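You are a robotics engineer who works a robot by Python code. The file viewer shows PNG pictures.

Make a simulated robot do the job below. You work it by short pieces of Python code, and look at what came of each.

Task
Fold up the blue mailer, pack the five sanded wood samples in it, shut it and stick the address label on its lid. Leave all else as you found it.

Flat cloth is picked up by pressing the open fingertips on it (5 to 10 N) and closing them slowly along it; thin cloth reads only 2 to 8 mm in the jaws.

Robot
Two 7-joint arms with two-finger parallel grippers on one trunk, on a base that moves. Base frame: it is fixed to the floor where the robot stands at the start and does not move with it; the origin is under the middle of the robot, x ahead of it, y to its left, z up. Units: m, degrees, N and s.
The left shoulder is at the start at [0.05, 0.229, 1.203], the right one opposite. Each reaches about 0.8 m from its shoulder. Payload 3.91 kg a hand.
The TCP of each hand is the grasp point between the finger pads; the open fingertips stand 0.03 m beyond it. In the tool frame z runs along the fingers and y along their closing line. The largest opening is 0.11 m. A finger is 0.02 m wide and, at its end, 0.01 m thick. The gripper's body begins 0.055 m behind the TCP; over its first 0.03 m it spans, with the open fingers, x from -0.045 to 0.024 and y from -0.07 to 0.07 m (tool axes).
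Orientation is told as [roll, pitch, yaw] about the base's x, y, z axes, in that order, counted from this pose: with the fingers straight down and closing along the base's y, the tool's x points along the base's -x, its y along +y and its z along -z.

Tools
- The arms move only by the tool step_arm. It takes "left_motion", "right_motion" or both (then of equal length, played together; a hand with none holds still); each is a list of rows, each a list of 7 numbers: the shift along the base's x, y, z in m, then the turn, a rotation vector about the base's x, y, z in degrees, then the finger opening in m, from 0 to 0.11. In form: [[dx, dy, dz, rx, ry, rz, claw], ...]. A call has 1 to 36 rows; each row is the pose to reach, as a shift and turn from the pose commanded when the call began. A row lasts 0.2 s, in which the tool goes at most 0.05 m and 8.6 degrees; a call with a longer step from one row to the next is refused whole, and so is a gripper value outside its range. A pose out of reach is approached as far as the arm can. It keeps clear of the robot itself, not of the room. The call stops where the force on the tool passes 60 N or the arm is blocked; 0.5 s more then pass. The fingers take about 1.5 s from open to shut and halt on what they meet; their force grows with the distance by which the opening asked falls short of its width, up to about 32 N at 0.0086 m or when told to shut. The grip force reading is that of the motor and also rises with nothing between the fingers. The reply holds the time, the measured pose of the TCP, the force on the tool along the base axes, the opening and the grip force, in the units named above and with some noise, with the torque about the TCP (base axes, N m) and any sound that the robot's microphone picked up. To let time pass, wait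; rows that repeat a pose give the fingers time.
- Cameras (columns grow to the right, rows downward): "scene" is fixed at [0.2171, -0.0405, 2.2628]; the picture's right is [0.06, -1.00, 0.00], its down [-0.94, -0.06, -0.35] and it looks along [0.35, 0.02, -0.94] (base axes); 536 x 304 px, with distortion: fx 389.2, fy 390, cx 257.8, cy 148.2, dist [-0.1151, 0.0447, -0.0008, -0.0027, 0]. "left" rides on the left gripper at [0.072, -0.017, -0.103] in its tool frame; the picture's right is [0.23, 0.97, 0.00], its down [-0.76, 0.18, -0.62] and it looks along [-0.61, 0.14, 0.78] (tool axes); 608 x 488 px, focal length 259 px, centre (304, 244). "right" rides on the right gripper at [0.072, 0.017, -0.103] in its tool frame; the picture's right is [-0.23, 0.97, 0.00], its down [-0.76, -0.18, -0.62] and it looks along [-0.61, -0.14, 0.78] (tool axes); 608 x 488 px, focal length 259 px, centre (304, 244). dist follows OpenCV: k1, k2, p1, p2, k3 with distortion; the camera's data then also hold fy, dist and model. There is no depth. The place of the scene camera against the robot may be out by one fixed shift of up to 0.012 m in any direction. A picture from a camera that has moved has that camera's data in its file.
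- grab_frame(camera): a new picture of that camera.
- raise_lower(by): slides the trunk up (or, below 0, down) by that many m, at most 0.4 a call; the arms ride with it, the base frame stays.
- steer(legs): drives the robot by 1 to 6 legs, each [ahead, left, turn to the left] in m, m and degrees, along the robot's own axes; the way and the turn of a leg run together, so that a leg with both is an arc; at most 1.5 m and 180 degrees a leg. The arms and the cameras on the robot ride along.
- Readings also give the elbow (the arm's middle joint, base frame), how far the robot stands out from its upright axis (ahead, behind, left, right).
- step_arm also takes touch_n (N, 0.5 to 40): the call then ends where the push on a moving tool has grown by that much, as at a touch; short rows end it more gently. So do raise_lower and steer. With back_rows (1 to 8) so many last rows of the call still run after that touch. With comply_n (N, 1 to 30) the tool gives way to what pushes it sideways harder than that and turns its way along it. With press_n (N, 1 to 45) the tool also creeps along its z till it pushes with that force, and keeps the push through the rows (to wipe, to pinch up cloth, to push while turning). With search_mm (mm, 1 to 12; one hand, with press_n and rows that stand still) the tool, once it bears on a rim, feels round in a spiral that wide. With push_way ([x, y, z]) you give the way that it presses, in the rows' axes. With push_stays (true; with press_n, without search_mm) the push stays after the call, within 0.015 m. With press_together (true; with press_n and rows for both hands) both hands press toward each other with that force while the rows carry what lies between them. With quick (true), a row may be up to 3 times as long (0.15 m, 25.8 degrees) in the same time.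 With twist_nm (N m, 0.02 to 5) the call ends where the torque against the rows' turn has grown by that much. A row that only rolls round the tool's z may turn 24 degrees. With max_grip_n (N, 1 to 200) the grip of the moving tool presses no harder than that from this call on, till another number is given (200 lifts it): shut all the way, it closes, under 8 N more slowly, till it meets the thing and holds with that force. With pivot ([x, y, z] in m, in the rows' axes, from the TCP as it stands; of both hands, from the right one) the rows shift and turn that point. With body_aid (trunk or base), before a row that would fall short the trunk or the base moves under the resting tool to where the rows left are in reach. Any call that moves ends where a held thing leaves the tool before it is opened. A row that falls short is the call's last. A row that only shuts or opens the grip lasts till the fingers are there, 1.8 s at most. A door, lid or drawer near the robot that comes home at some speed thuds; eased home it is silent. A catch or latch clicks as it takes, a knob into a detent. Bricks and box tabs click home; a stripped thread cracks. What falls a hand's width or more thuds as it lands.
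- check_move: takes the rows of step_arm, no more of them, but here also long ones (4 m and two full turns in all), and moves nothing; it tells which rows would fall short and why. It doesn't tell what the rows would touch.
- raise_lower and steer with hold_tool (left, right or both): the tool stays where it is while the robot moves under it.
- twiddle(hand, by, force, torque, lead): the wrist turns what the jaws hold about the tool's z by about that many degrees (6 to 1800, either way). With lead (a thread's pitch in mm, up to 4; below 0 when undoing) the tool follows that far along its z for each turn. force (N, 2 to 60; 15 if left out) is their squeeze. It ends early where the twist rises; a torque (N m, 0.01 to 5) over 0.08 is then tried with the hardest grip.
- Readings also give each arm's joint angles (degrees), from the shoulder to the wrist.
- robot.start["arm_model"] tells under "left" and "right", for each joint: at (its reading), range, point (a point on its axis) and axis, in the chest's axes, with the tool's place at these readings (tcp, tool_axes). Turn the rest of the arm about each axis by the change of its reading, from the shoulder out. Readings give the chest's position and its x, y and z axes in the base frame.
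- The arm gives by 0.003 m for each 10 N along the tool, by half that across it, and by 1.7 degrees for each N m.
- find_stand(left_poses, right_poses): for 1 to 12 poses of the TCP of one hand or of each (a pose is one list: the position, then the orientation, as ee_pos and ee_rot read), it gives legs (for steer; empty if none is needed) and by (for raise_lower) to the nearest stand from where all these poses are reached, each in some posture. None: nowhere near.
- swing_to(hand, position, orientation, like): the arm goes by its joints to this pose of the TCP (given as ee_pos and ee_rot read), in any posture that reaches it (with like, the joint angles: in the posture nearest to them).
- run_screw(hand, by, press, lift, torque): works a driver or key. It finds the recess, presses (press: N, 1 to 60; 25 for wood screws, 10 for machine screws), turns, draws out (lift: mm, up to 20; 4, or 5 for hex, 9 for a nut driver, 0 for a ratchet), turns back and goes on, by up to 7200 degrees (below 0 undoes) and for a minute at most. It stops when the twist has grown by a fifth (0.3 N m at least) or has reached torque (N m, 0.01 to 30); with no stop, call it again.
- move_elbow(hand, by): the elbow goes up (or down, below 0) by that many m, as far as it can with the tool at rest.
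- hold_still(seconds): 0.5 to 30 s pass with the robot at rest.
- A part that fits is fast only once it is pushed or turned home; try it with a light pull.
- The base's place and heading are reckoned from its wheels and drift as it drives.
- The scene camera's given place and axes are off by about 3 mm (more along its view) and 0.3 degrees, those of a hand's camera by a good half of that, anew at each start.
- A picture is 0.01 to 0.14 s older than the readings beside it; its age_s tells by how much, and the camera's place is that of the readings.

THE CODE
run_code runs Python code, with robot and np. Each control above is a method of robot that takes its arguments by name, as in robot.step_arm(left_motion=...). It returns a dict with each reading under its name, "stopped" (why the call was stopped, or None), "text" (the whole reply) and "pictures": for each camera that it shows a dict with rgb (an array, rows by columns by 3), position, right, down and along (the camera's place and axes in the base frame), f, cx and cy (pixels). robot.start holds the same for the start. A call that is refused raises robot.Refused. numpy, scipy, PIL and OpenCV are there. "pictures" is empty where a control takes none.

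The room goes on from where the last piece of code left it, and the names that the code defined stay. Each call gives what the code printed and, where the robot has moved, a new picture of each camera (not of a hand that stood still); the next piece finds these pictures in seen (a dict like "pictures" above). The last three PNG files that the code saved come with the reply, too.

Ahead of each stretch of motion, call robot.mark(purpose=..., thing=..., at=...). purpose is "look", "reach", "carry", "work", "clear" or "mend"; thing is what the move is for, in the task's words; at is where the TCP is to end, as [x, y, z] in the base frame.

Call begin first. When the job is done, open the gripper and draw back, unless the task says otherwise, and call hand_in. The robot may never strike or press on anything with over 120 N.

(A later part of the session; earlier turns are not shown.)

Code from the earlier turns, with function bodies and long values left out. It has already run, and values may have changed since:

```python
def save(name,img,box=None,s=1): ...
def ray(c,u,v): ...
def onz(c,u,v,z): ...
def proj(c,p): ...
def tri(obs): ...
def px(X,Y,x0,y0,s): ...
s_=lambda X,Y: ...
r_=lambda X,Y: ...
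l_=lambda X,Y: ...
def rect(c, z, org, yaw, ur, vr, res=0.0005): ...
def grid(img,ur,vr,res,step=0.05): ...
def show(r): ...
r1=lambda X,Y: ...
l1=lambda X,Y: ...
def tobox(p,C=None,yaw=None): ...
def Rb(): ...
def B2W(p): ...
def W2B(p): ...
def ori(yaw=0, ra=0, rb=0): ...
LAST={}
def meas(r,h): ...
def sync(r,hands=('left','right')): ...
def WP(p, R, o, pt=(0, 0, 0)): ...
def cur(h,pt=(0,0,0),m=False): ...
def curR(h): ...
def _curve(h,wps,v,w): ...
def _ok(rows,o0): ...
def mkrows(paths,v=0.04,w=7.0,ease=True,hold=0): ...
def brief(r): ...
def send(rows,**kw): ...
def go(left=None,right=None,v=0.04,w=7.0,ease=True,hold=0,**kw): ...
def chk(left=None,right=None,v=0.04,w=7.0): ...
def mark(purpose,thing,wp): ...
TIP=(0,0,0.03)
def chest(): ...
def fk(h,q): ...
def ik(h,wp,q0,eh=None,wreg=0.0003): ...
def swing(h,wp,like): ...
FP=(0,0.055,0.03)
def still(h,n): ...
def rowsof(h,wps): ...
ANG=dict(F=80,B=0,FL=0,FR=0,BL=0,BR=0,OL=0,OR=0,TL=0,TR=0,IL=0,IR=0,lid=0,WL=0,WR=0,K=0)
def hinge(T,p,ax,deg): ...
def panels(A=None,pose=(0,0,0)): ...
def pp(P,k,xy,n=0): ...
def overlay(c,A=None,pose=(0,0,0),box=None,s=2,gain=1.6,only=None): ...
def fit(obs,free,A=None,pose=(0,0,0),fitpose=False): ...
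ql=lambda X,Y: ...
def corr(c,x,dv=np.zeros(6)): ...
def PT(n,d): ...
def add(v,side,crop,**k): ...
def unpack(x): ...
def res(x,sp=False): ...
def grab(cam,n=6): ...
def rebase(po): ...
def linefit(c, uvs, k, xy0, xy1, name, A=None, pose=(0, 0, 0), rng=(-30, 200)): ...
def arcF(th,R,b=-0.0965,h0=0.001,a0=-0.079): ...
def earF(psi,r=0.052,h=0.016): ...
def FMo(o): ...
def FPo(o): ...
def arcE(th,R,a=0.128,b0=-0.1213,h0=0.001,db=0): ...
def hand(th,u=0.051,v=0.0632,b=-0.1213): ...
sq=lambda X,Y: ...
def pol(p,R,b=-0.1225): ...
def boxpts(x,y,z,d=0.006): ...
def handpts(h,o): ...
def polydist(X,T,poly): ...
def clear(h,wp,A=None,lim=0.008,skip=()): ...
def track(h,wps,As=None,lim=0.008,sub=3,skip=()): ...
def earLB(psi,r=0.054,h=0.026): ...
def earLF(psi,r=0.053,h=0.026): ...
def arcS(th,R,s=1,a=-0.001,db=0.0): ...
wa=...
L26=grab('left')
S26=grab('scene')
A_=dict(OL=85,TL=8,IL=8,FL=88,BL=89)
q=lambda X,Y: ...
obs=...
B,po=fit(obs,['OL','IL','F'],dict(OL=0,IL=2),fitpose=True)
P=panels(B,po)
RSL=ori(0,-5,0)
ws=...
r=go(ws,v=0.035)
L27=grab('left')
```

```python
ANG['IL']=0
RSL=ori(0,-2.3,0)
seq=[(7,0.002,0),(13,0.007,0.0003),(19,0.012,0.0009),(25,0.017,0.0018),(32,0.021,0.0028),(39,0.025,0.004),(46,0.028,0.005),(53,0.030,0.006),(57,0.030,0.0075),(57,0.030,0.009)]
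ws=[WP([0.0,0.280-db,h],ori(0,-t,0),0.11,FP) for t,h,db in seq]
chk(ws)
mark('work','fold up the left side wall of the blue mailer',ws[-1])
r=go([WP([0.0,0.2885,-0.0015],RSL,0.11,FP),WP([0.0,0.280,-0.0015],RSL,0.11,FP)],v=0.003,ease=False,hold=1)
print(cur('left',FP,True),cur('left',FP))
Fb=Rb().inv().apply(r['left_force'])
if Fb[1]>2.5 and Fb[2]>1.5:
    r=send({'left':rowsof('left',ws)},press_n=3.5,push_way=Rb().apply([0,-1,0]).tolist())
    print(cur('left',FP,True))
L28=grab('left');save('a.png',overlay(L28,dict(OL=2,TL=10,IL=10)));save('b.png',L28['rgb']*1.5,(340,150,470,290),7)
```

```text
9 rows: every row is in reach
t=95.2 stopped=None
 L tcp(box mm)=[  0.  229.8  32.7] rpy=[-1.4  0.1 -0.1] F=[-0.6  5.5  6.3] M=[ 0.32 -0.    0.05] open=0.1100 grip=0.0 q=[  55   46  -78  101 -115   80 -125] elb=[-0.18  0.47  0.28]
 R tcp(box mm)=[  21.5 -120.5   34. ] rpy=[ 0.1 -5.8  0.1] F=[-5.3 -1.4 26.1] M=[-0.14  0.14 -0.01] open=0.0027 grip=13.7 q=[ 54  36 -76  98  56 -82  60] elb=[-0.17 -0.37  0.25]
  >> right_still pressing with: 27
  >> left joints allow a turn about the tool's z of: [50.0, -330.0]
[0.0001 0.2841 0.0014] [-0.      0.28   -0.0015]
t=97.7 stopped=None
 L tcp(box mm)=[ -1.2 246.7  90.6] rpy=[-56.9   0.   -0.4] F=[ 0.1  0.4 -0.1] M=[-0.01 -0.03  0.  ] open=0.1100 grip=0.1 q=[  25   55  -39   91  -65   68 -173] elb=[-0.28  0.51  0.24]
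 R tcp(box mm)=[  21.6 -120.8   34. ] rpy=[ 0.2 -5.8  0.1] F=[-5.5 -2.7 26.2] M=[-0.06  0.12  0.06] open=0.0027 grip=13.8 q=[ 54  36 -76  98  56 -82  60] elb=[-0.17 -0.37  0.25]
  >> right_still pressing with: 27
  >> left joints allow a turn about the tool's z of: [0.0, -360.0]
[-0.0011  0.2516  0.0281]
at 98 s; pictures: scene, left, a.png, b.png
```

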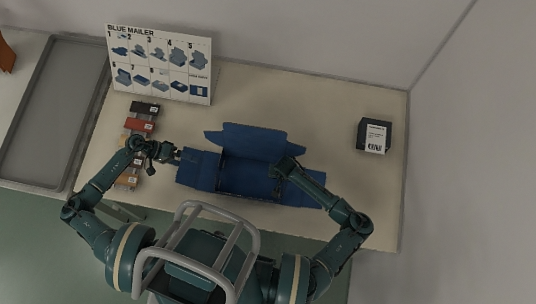

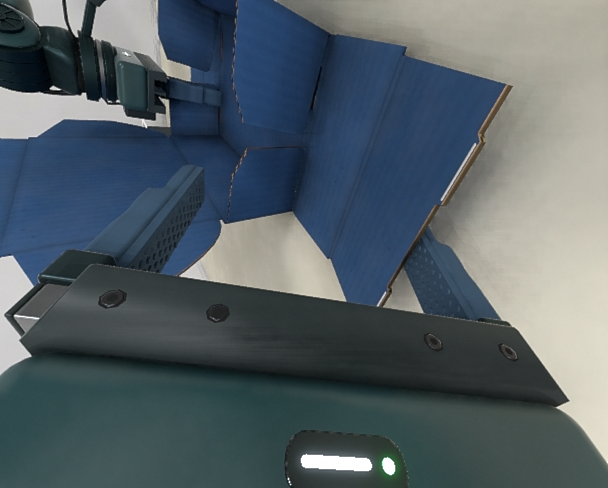

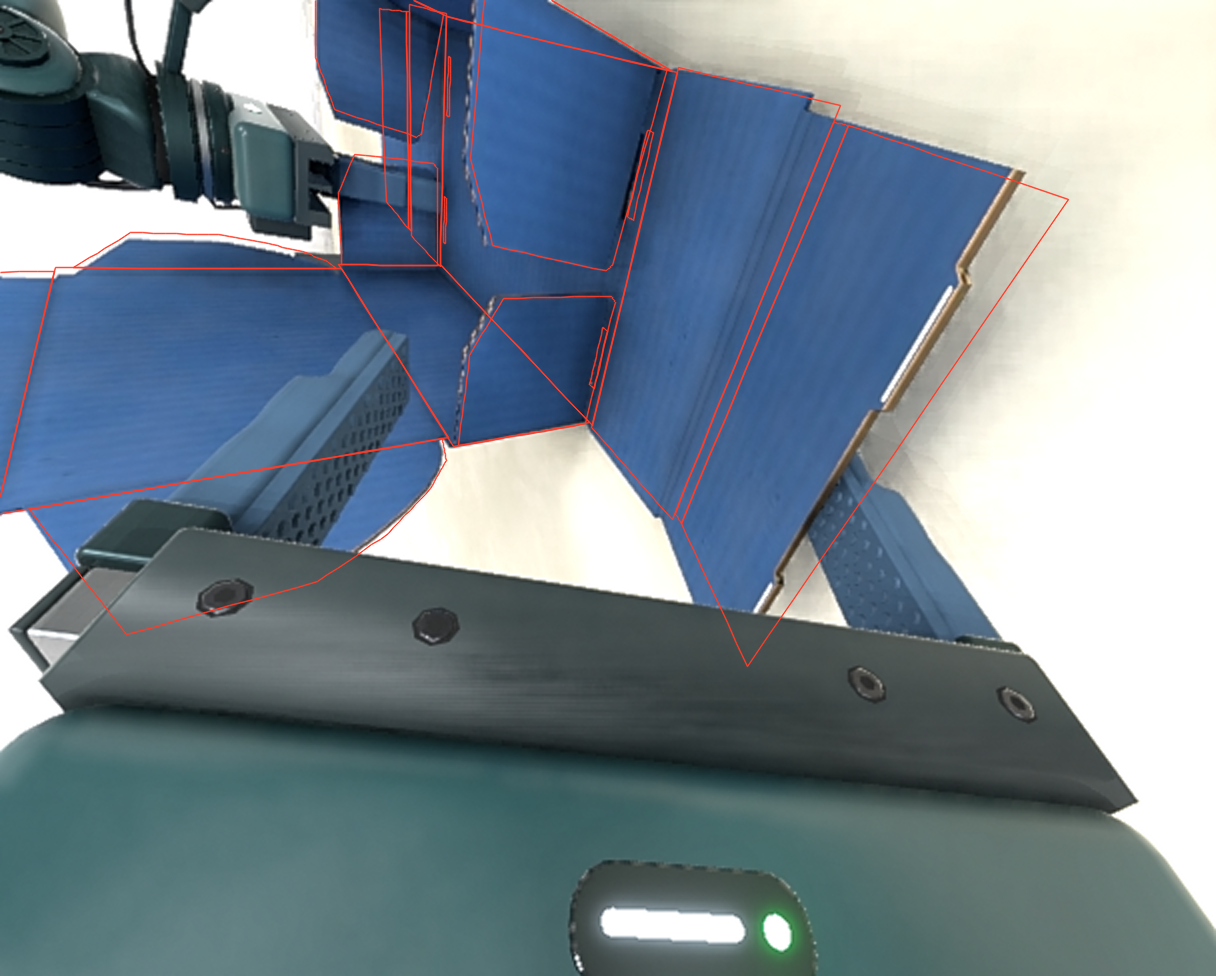

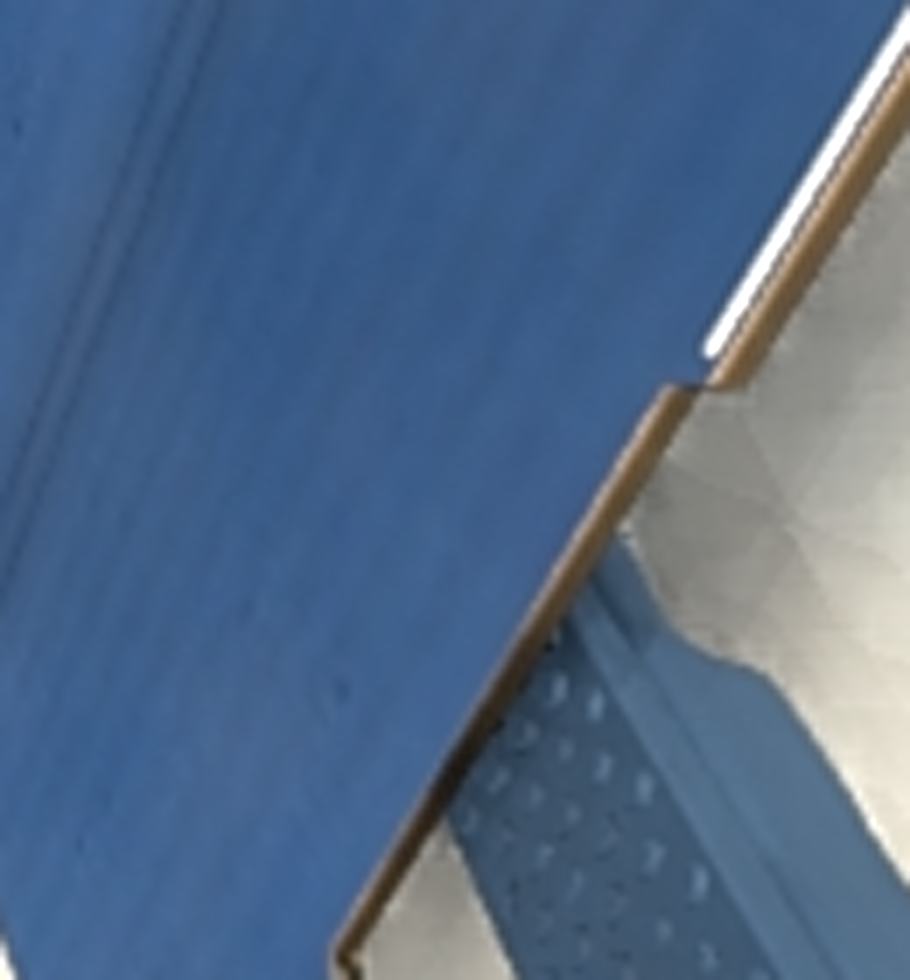

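```python
sync(LAST['r'],['left'])
wa=[WP(arcS(t,R),ori(0,-ph,0),o,FPo(o)) for t,R,ph,o in ((20,0.131,54,.11),(32,0.131,49,.11),(46,0.132,43,.11),(60,0.133,37,.10),(76,0.134,31,.08),(93,0.135,25,.055))]
chk(wa,v=0.02)
mark('work','fold up the left side wall of the blue mailer',wa[-1])
r=go(wa,v=0.018)
print(cur('left',FPo(r['left_opening']),True))
L29=grab('left');S29=grab('scene');A_=dict(OL=85,TL=8,IL=8,FL=88,BL=89)
save('a.png',overlay(L29,A_));save('c.png',overlay(S29,A_,box=(160,105,340,240),s=7))
```

```text
10 rows: every row is in reach
t=100.3 stopped=None
 L tcp(box mm)=[ -1.1 104.8 177.2] rpy=[-24.7  -0.3  -0. ] F=[-0.6  1.2  0.5] M=[ 0.04 -0.01  0.01] open=0.0552 grip=0.4 q=[  54   36  -56  110 -103   87 -117] elb=[-0.15  0.42  0.26]
 R tcp(box mm)=[  21.7 -120.8   34. ] rpy=[ 0.2 -5.8  0.1] F=[-5.2 -2.2 25.8] M=[-0.12  0.09  0.06] open=0.0027 grip=14.5 q=[ 54  36 -76  98  56 -83  60] elb=[-0.17 -0.37  0.25]
  >> right_still pressing with: 27
  >> left joints allow a turn about the tool's z of: [50.0, -300.0]
[-0.0009  0.1173  0.1384]
at 100 s; pictures: scene, left, a.png, c.png
```

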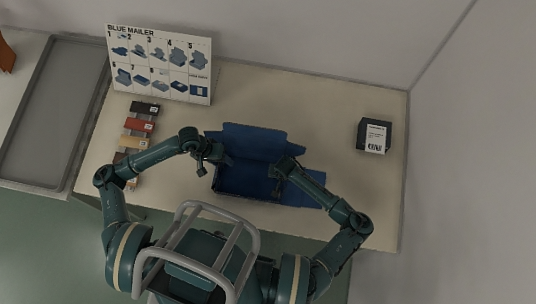

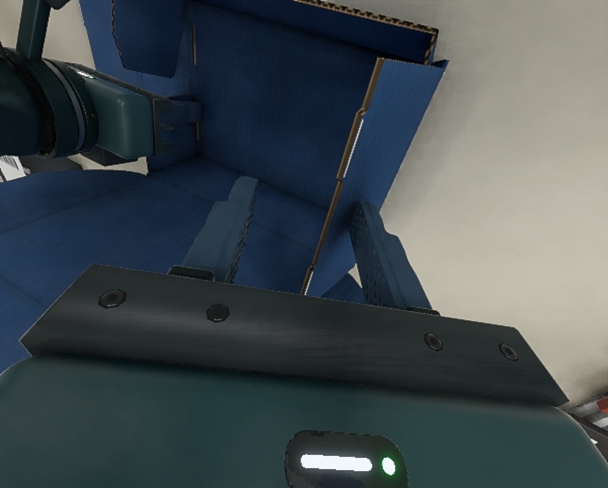

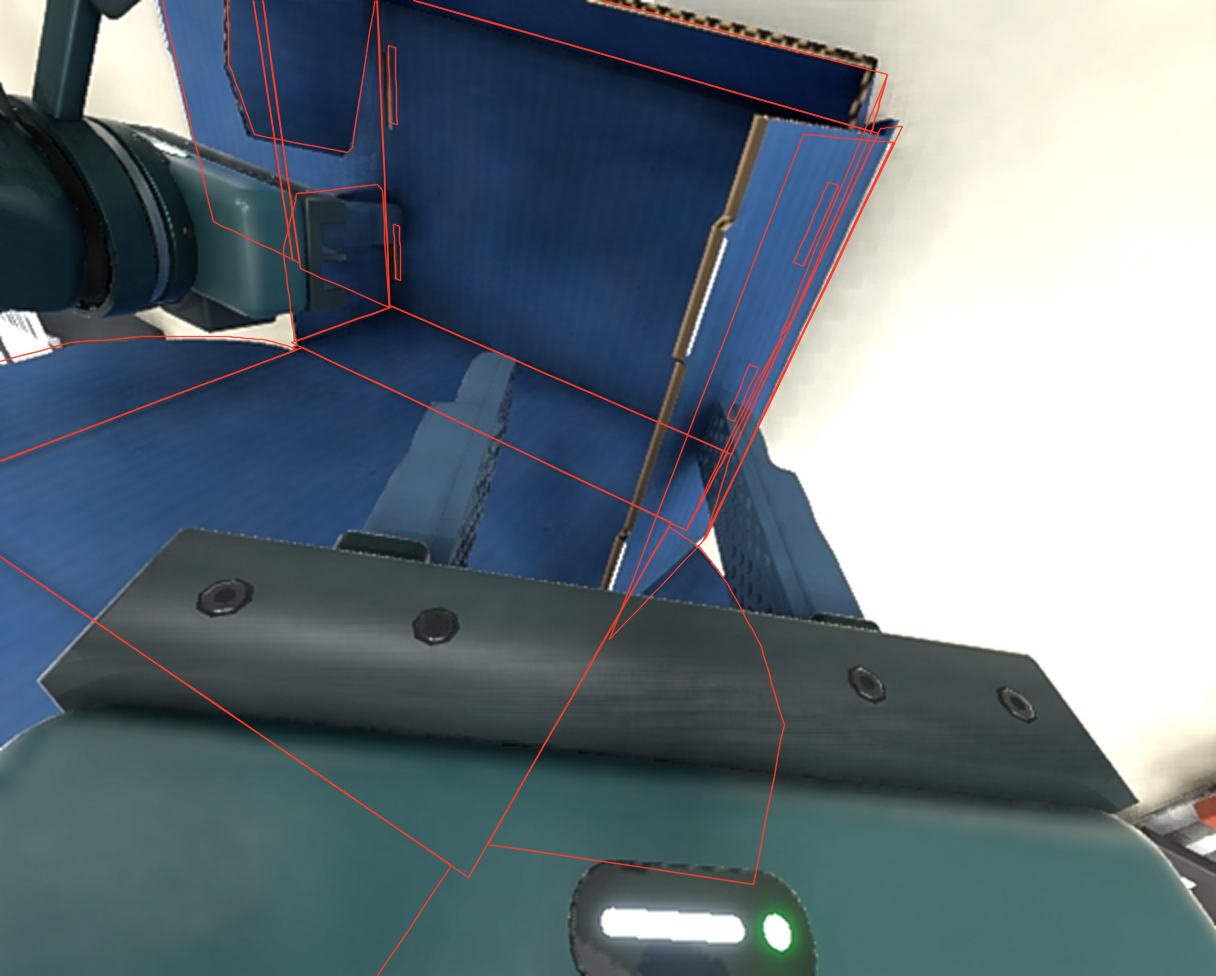

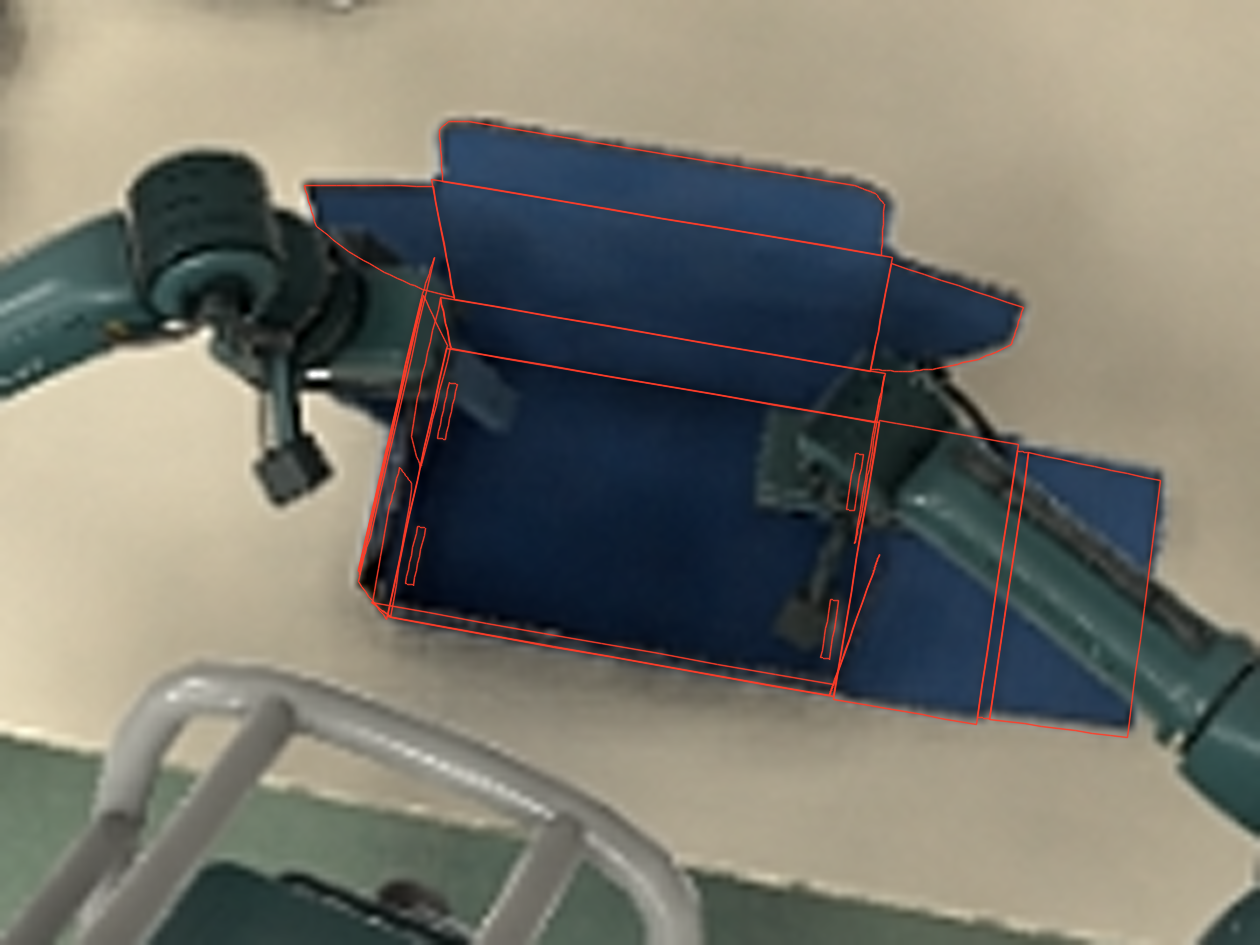

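```python
def roll(al,r,s=1,a=-0.001):
    t=np.radians(al);b=t/2
    hb,hh=0.1238-0.0066*np.sin(b),0.0797+0.0066*np.cos(b)
    return np.array([a,s*(hb-r*np.sin(t)+0.0013*np.cos(t)),hh+r*np.cos(t)+0.0013*np.sin(t)])
wb=[WP(roll(al,r_),ori(0,-ph,0),o,FPo(o)) for al,r_,ph,o in ((20,0.053,25,.052),(38,0.053,25,.048),(56,0.053,25,.042),(72,0.053,23,.028),(83,0.053,15,.012),(86,0.053,4,.008))]
Ab=[dict(OL=90,TL=al/2,IL=al/2,FL=90,BL=90) for al in (20,38,56,72,83,86)]
ANG.update(OL=85,TL=9,IL=9,FL=88,BL=89)
track('left',wb,Ab,skip=('base',),lim=0.005,sub=2)
chk(wb,v=0.015)
mark('work','roll over the left inner wall of the blue mailer',wb[-1])
r=go(wb,v=0.014,w=5)
print(cur('left',FPo(r['left_opening']),True),roll(86,0.053))
L30=grab('left');S30=grab('scene');R30=grab('right');A_=Ab[-1]
save('a.png',overlay(L30,A_));save('c.png',overlay(S30,A_,box=(160,105,340,240),s=7));save('b.png',overlay(R30,A_))
```

```text
0 [  55   35  -57  109 -103   86 -117]  0.5:f+/IL 1 | 1.0:f+/IL 1
1 [  55   33  -58  108 -105   85 -116]  0.5:f+/IL 1 | 1.0:f+/IL 1
2 [  55   32  -61  106 -106   82 -116]  0.5:f+/IL 1 | 1.0:f+/IL 1
3 [  54   31  -63  105 -108   83 -116]  0.5:f+/IL 1 | 1.0:f+/IL 0
4 [  57   28  -67  103 -112   88 -113]  0.5:f+/IL 0,f-/IL 3 | 1.0:f+/IL 0,f-/IL 2
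5 [  61   22  -72   99 -115   96 -109]  0.5:f+/IL 0,f-/IL 1 | 1.0:f+/IL 1,f-/IL 1
8 rows: every row is in reach
t=102.9 stopped=None
 L tcp(box mm)=[ -0.7  65.1 121.4] rpy=[-4.  -0.4  0.2] F=[ 1.6 -0.2  1. ] M=[-0.02 -0.05  0.  ] open=0.0087 grip=0.0 q=[  60   22  -70   99 -116   97 -109] elb=[-0.11  0.35  0.26]
 R tcp(box mm)=[  21.8 -120.7   34. ] rpy=[ 0.1 -5.8  0.1] F=[-4.4 -0.8 26.1] M=[-0.17  0.14  0.07] open=0.0027 grip=13.4 q=[ 54  36 -76  98  56 -83  60] elb=[-0.17 -0.37  0.25]
  >> right_still pressing with: 27
  >> left joints allow a turn about the tool's z of: [60.0, -290.0]
[-0.0005  0.0673  0.0912] [-0.001   0.0665  0.0895]
at 103 s; pictures: scene, left, a.png, c.png, b.png
```

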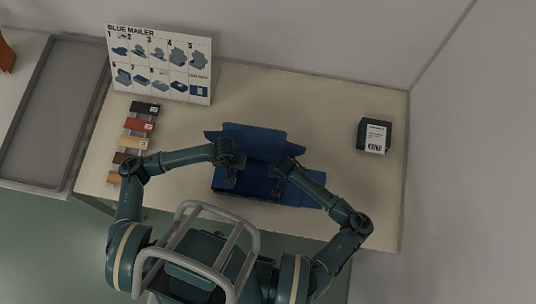

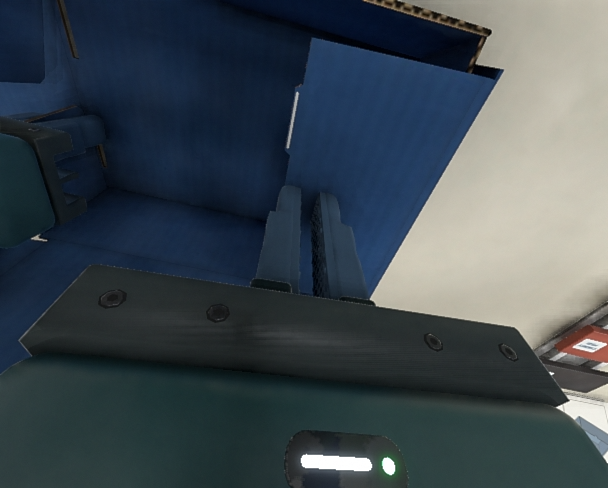

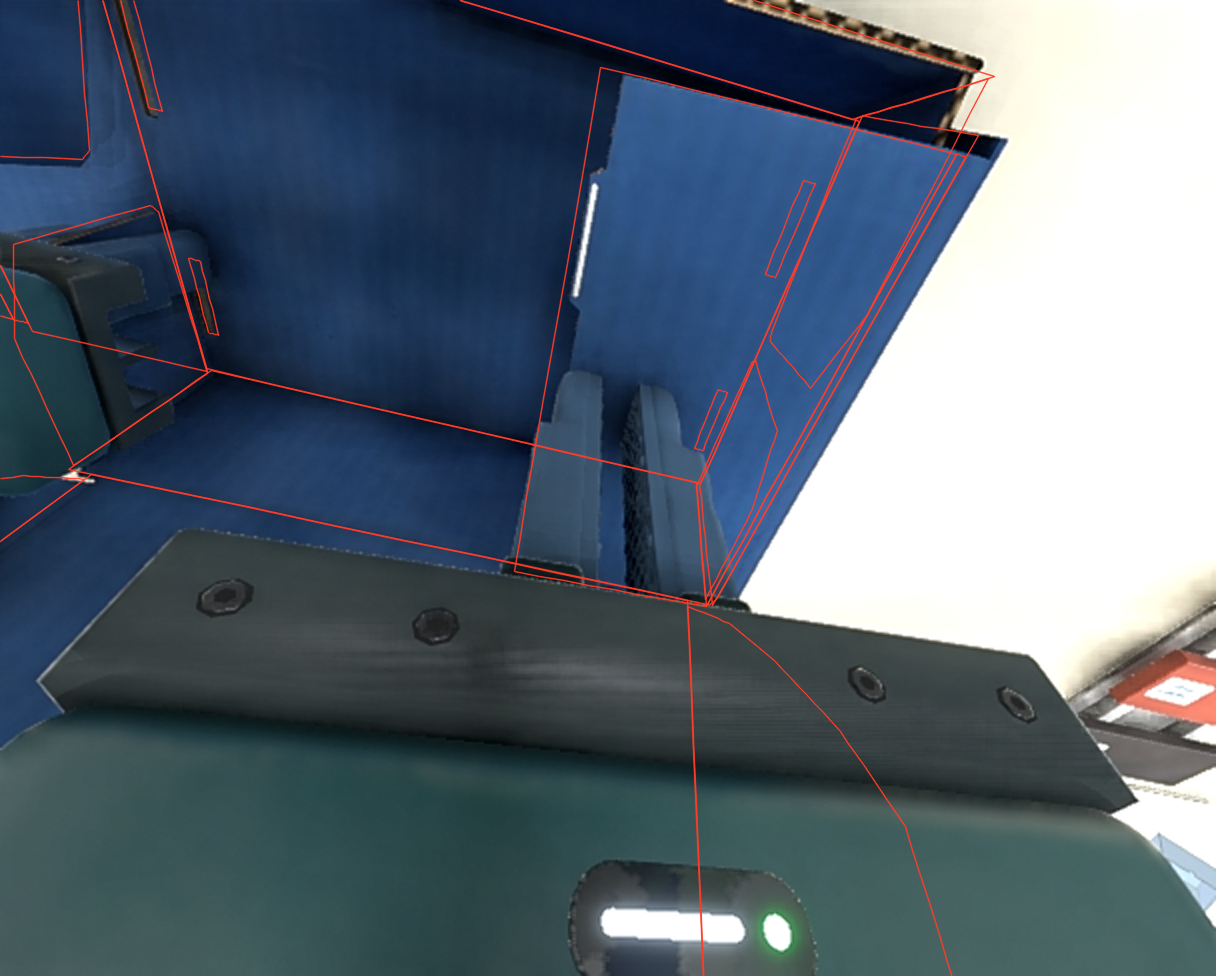

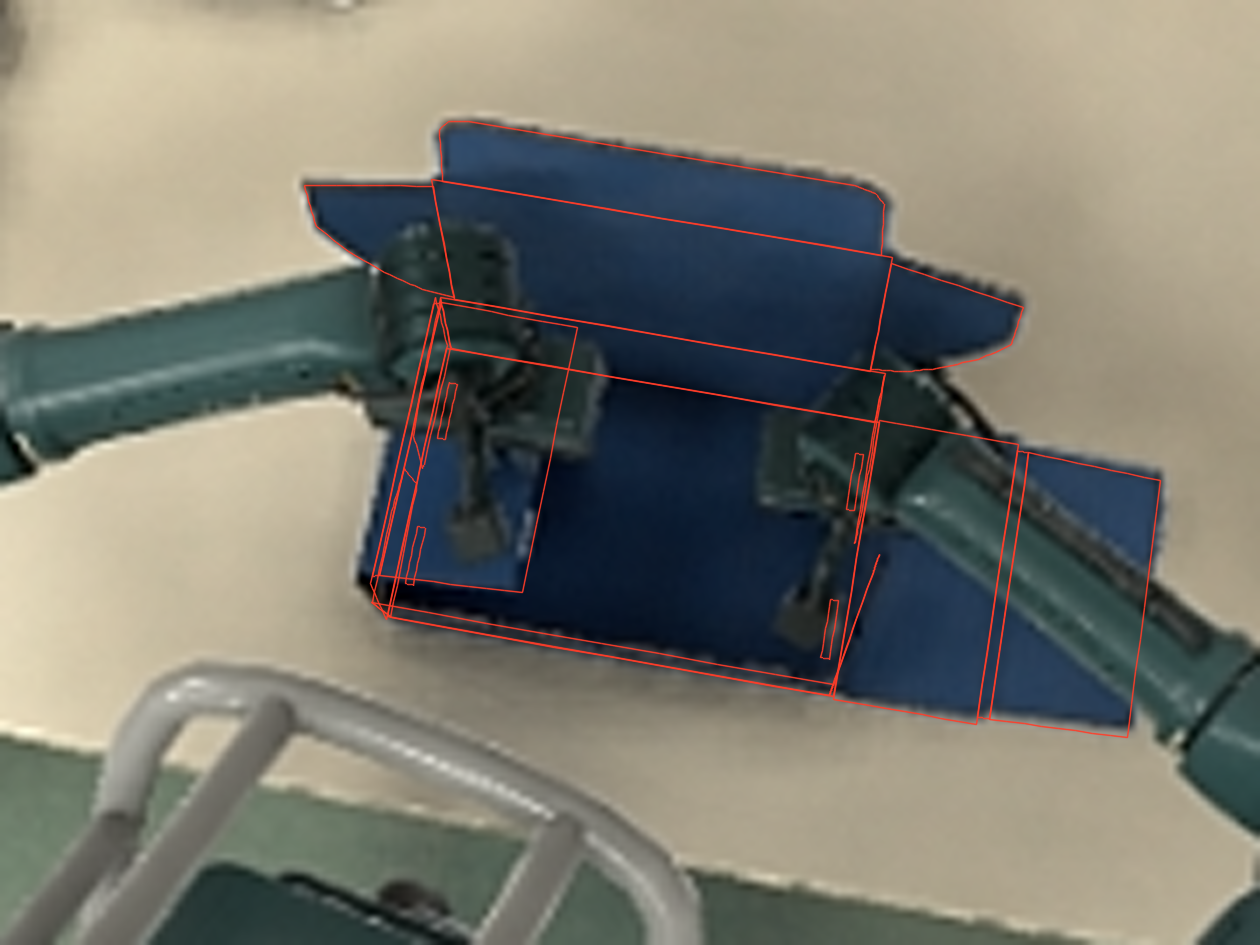

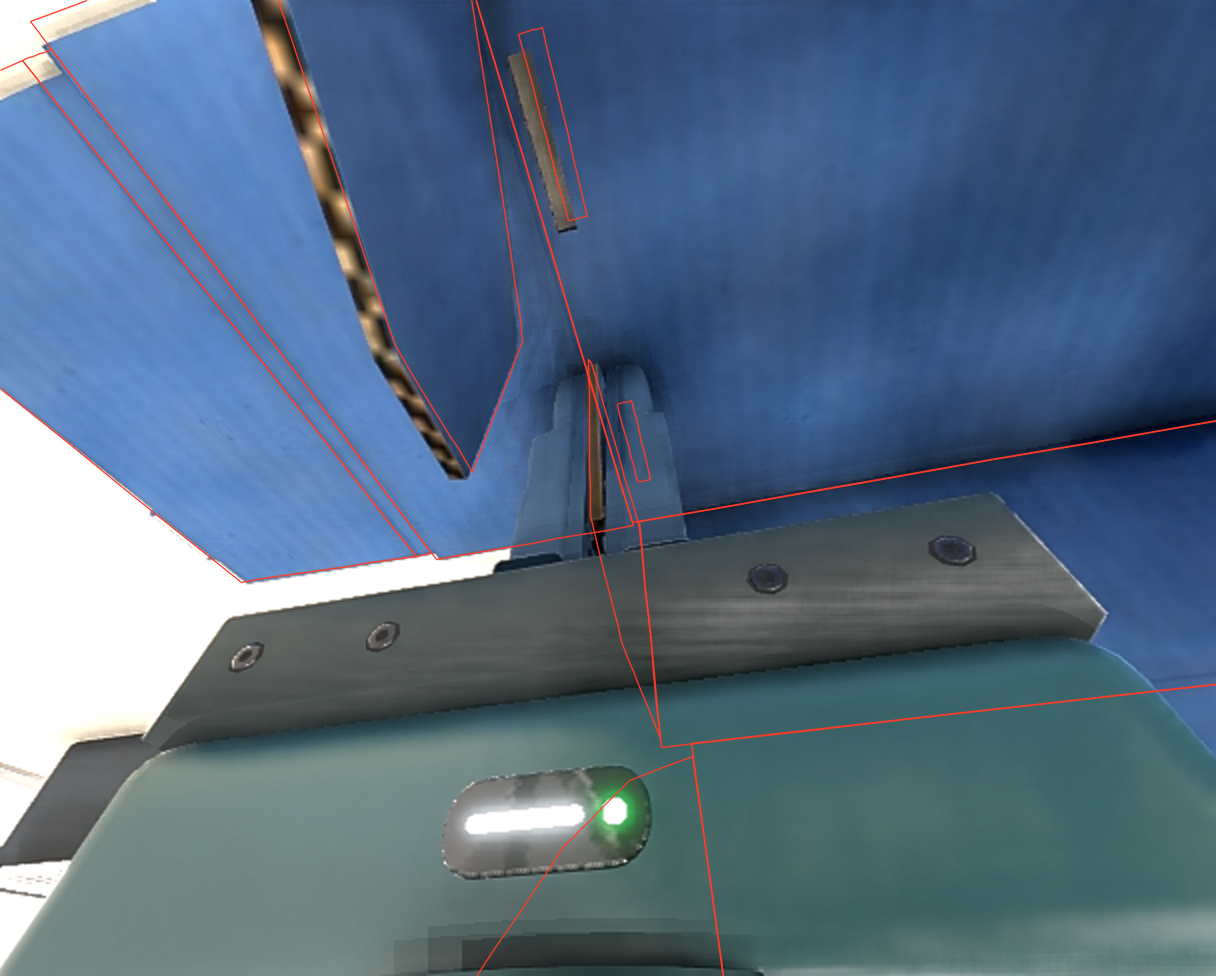

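```python
p=cur('left',FPo(0.008))
wc=[WP(p,ori(0,-6,0),0.0,FPo(0.0))]
mark('work','roll over the left inner wall of the blue mailer',WP([0,0.103,0.089],ori(0,3),0.08,TIP))
r=go(wc,hold=1,ease=False)
wd=[WP([-0.001,0.063,0.0895],ori(0,3,0),0.002,FMo(0.002))]+[WP([-0.001,0.0625,0.0895],ori(0,3,0),o,FMo(o)) for o in np.arange(0.012,0.083,0.01)]
r=send({'left':rowsof('left',wd)})
print(cur('left',FMo(r['left_opening']),True),cur('left',FPo(r['left_opening']),True))
L31=grab('left');A_=dict(OL=87,TL=43,IL=43,FL=90,BL=90)
save('a.png',overlay(L31,A_))
```

```text
t=103.4 stopped=None
 L tcp(box mm)=[  0.   68.2 121.2] rpy=[-5.8 -0.4  0.2] F=[ 0.5 -1.   3.5] M=[-0.07  0.01 -0.01] open=0.0001 grip=24.6 q=[  59   23  -70  100 -115   96 -110] elb=[-0.12  0.36  0.26]
 R tcp(box mm)=[  21.8 -120.7   34. ] rpy=[ 0.1 -5.8  0.1] F=[-5.7 -2.  26.1] M=[-0.17  0.14  0.03] open=0.0027 grip=14.0 q=[ 54  36 -76  98  56 -83  60] elb=[-0.17 -0.37  0.25]
  >> right_still pressing with: 27
  >> left joints allow a turn about the tool's z of: [60.0, -290.0]
Traceback (most recent call last):
  File "code64", line 7, in <module>
    r=send({'left':rowsof('left',wd)})
  File "code10", line 59, in send
    r=robot.step_arm(**{h+'_motion':np.round(x,5).tolist() for h,x in rows.items()},**kw)
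Refused: row 1 steps farther than a row can; nothing moved
at 103 s; pictures: scene, left
```

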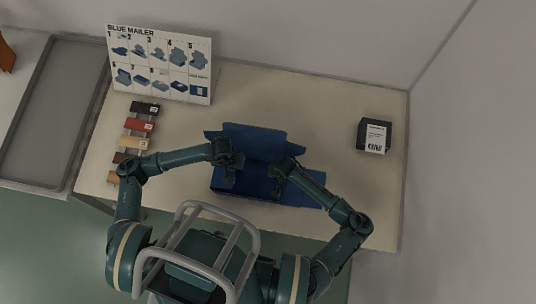

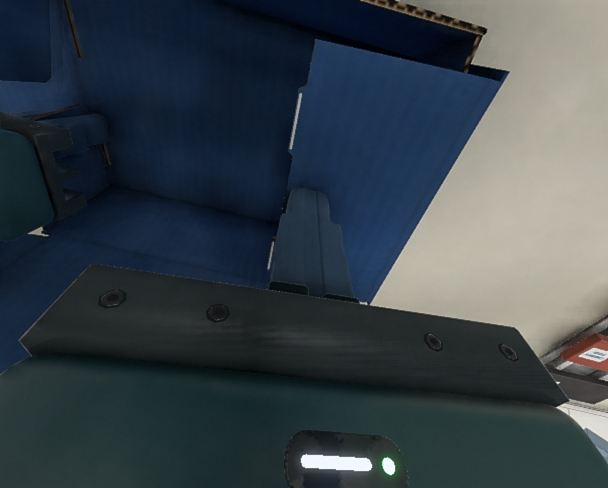

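```python
print(cur('left',FMo(0)),cur('left',FMo(0),True))
wd=[WP([-0.001,0.062,0.0895],ori(0,-1,0),0.0,FMo(0.0)),WP([-0.001,0.0575,0.0895],ori(0,3,0),0.005,FMo(0.005))]+[WP([-0.001,0.056,0.0895],ori(0,3,0),o,FMo(o)) for o in np.arange(0.015,0.087,0.01)]
r=send({'left':rowsof('left',wd)})
print(cur('left',FMo(r['left_opening']),True),cur('left',FPo(r['left_opening']),True))
L31=grab('left');A_=dict(OL=87,TL=43,IL=43,FL=90,BL=90)
save('a.png',overlay(L31,A_))
```

```text
[-0.001   0.0665  0.0895] [0.0003 0.0652 0.0914]
t=105.9 stopped=None
 L tcp(box mm)=[ -1.8  97.4 123.5] rpy=[ 2.7 -0.3  0.1] F=[ 0.9 -0.1  0.6] M=[-0.06 -0.04  0.03] open=0.0855 grip=0.1 q=[  62   24  -73  100 -115  102 -109] elb=[-0.11  0.36  0.27]
 R tcp(box mm)=[  21.8 -120.7   34. ] rpy=[ 0.1 -5.8  0.1] F=[-5.2 -2.  26.9] M=[-0.17  0.12  0.04] open=0.0027 grip=14.2 q=[ 54  36 -76  98  56 -83  60] elb=[-0.17 -0.37  0.25]
  >> right_still pressing with: 27
  >> left joints allow a turn about the tool's z of: [60.0, -290.0]
[-0.0016  0.0561  0.0915] [-0.0017  0.1415  0.0955]
at 106 s; pictures: scene, left, a.png
```

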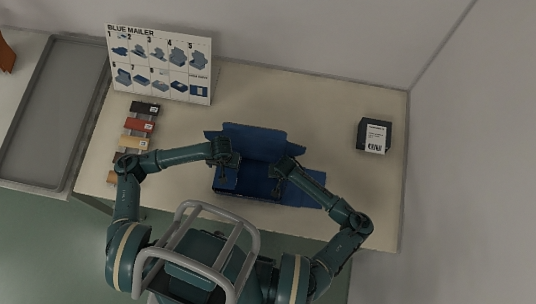

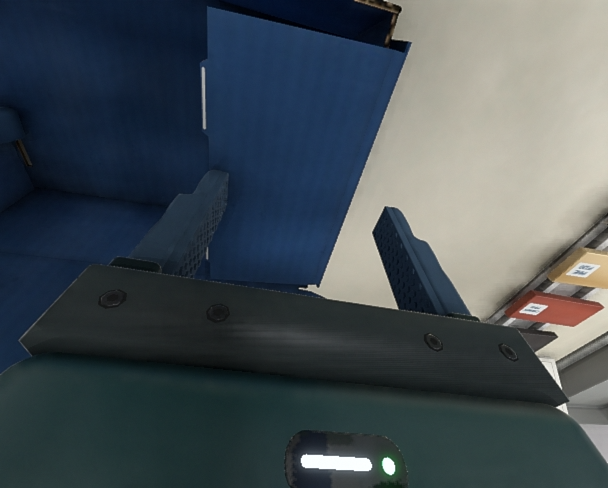

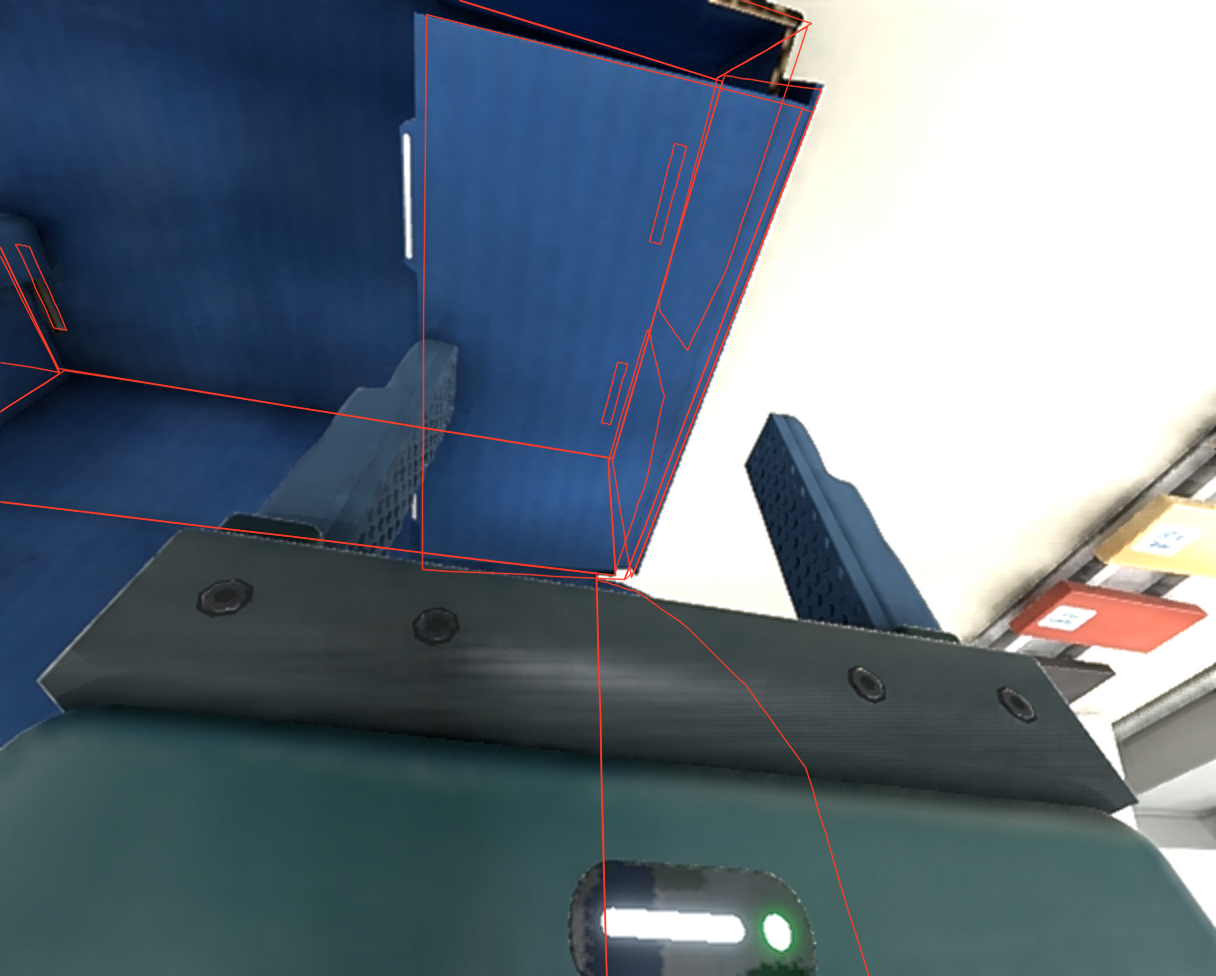

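```python
def straddle(al,r,bo,s=1,tilt=0,a=-0.001):
    p=roll(al,r,s,a);o=bo-abs(p[1])
    return WP(p,ori(0,s*tilt,0),o,FMo(o) if s>0 else FPo(o))
steps=((98,0.063,0.140,2),(110,0.062,0.134,1),(123,0.061,0.131,0),(136,0.060,0.130,0),(148,0.060,0.129,0),(160,0.060,0.129,0))
we=[straddle(al,r_,bo,1,t) for al,r_,bo,t in steps]
for w in we: print(W2B(w[0]),round(w[2],4))
mark('work','roll over the left inner wall of the blue mailer',we[-1])
r=go(we,v=0.008,w=5,hold=1)
print(cur('left',FMo(r['left_opening']),True),cur('left',FPo(r['left_opening']),True))
L32=grab('left');A_=dict(OL=88,TL=80,IL=80,FL=90,BL=90)
save('a.png',overlay(L32,A_,gain=2.2));save('b.png',L32['rgb']*2.5,(150,0,480,300),4)
```

```text
[-0.001   0.0971  0.108 ] 0.0837
[-0.001   0.0963  0.0941] 0.0743
[-0.001   0.0986  0.0807] 0.0649
[-0.001   0.1025  0.0699] 0.0549
[-0.001   0.1068  0.0613] 0.0444
[-0.001   0.1123  0.0549] 0.0334
t=108.3 stopped=None
 L tcp(box mm)=[ -1.5 112.5  56.1] rpy=[-0.1 -0.4  0.3] F=[ 0.7 -1.1  1. ] M=[-0.04 -0.02  0.01] open=0.0337 grip=0.6 q=[  56   27  -76   98 -120   91 -113] elb=[-0.13  0.38  0.25]
 R tcp(box mm)=[  21.9 -120.7   34. ] rpy=[ 0.1 -5.8  0.1] F=[-4.  -1.6 27. ] M=[-0.2   0.19  0.04] open=0.0027 grip=14.2 q=[ 54  36 -76  98  56 -83  60] elb=[-0.17 -0.37  0.25]
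  >> right_still pressing with: 27
  >> left joints allow a turn about the tool's z of: [60.0, -310.0]
[-0.0012  0.0956  0.0261] [-0.0014  0.1293  0.0261]
at 108 s; pictures: scene, left, a.png, b.png
```

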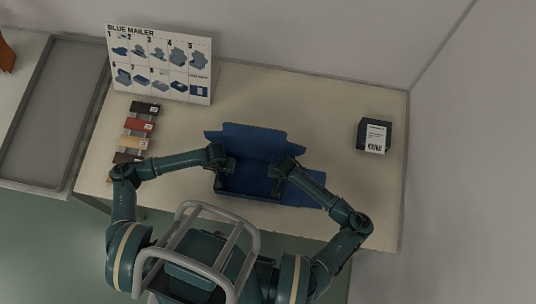

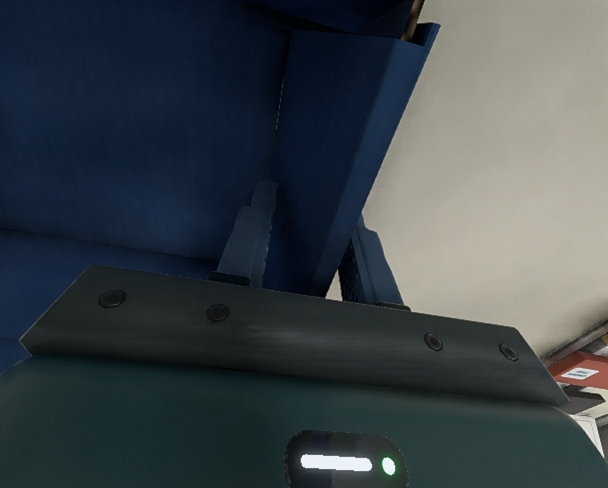

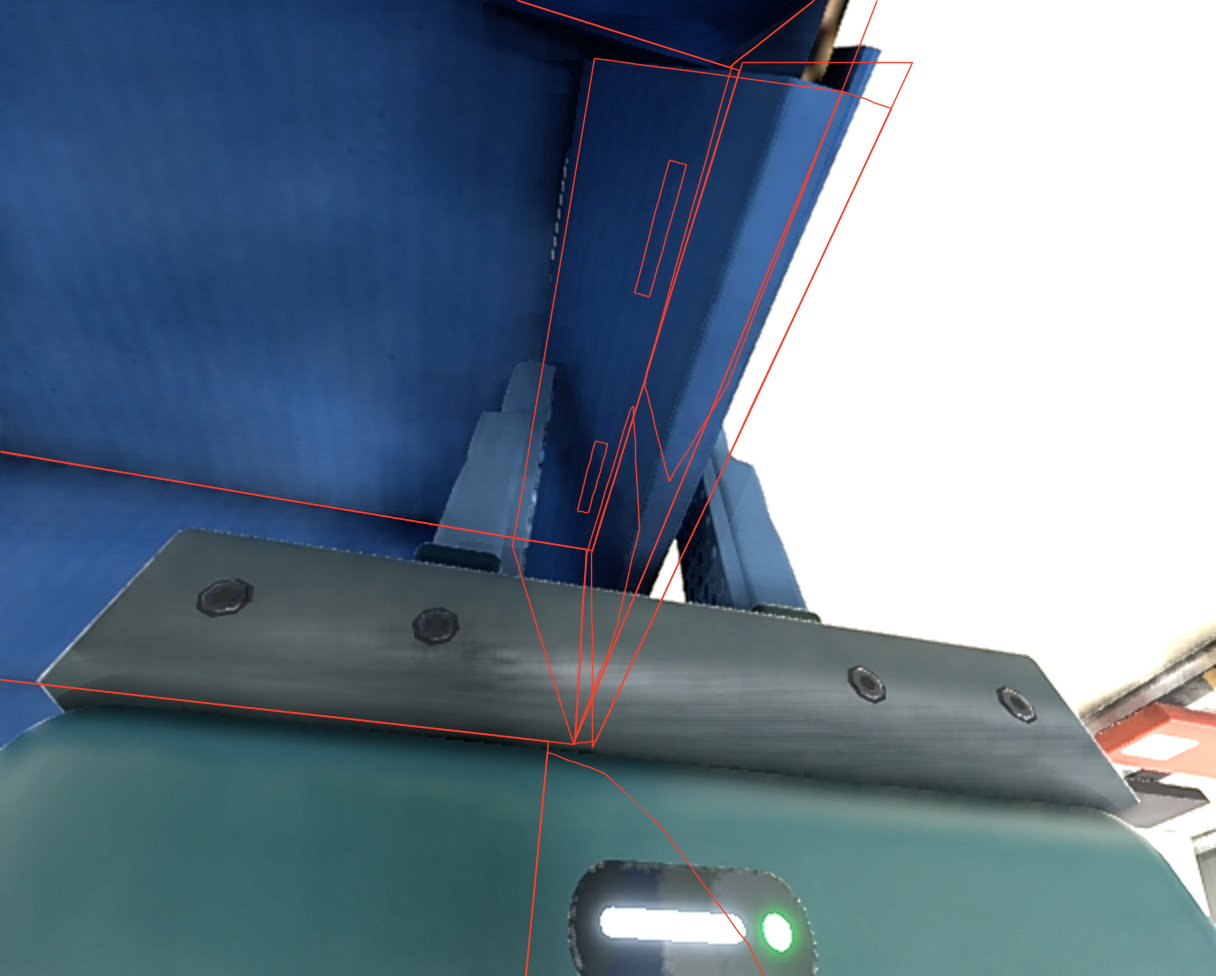

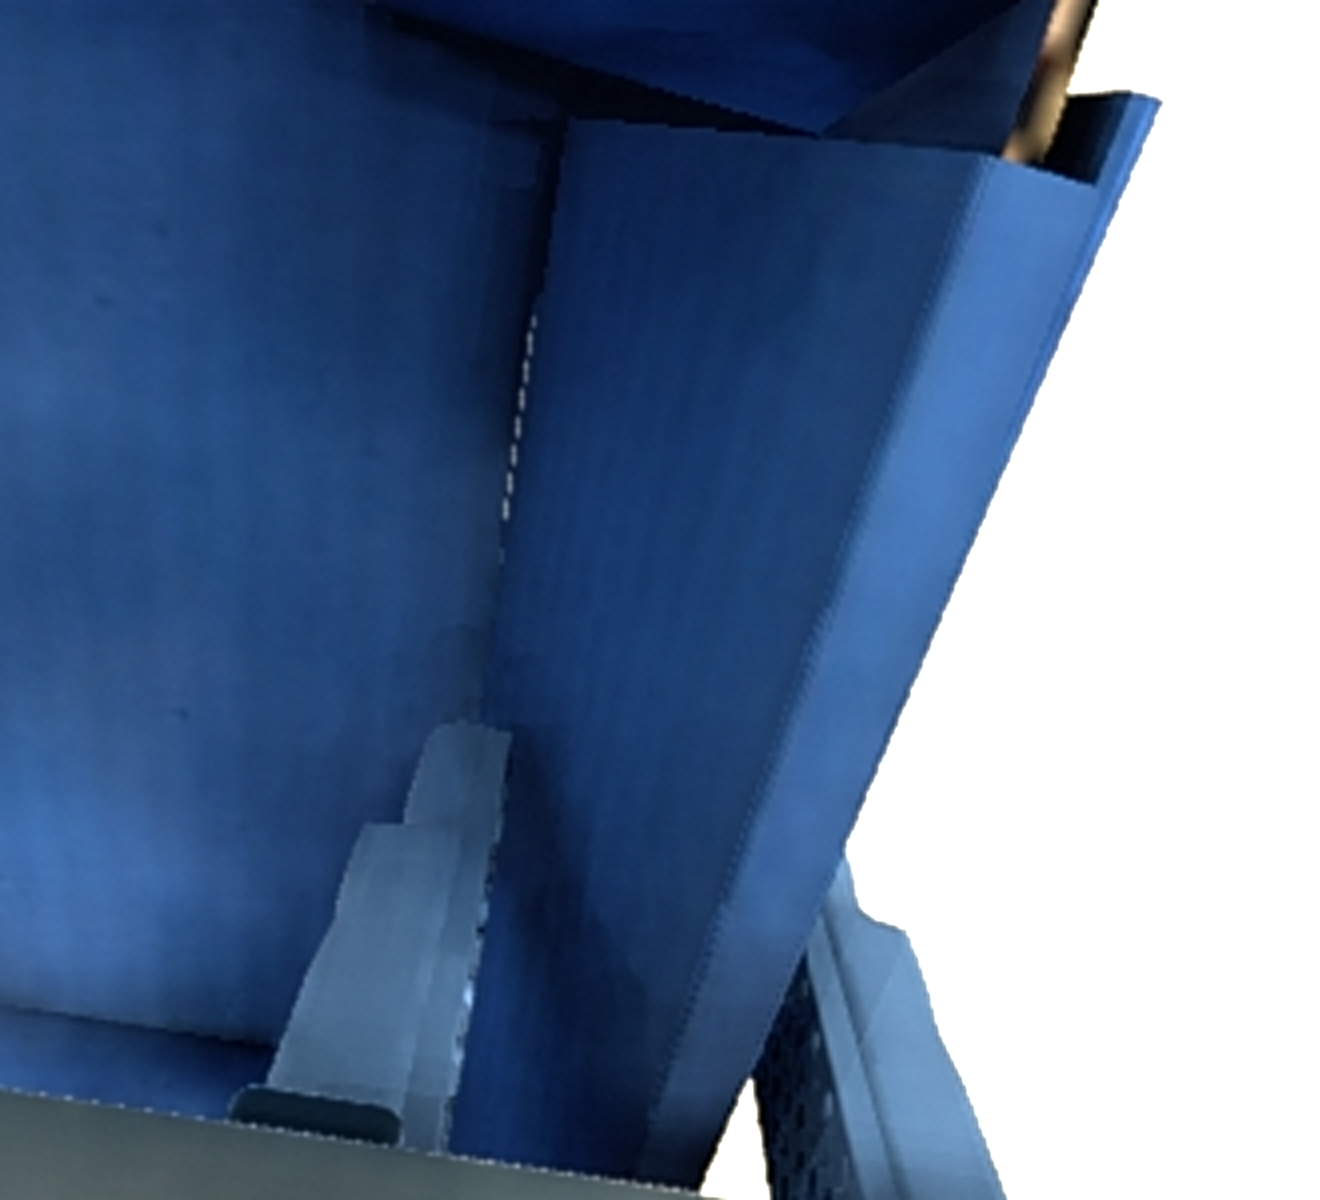

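```python
wf=[WP([-0.001,0.1282-o/2,h],ori(0),o,TIP) for o,h in ((0.026,0.023),(0.019,0.0215),(0.013,0.0205))]+[WP([-0.001,0.1203,0.020],ori(0),0.007,TIP),WP([-0.001,0.1198,0.0195],ori(0),0.003,TIP)]
mark('work','lock the left inner wall of the blue mailer',wf[-1])
rows=rowsof('left',wf+wf[-1:])
r=send({'left':rows})
L33=grab('left');A_=dict(OL=90,TL=90,IL=90,FL=90,BL=90)
save('a.png',overlay(L33,A_,gain=2.2));save('b.png',L33['rgb']*2.5,(150,0,480,300),4)
```

```text
t=109.7 stopped=None
 L tcp(box mm)=[ -0.7 118.7  54.3] rpy=[-0.1 -0.2  0.3] F=[-1.3 -3.  11.7] M=[0.34 0.29 0.13] open=0.0088 grip=21.8 q=[  56   28  -76   98 -120   91 -114] elb=[-0.14  0.38  0.25]
 R tcp(box mm)=[  21.9 -120.4   34. ] rpy=[ 0.1 -5.8  0.1] F=[-3.1 -0.8 25.1] M=[-0.18  0.19  0.06] open=0.0027 grip=13.7 q=[ 54  36 -76  98  56 -83  60] elb=[-0.16 -0.37  0.26]
  >> right_still pressing with: 27
  >> left joints allow a turn about the tool's z of: [60.0, -310.0]
at 110 s; pictures: scene, left, a.png, b.png
```

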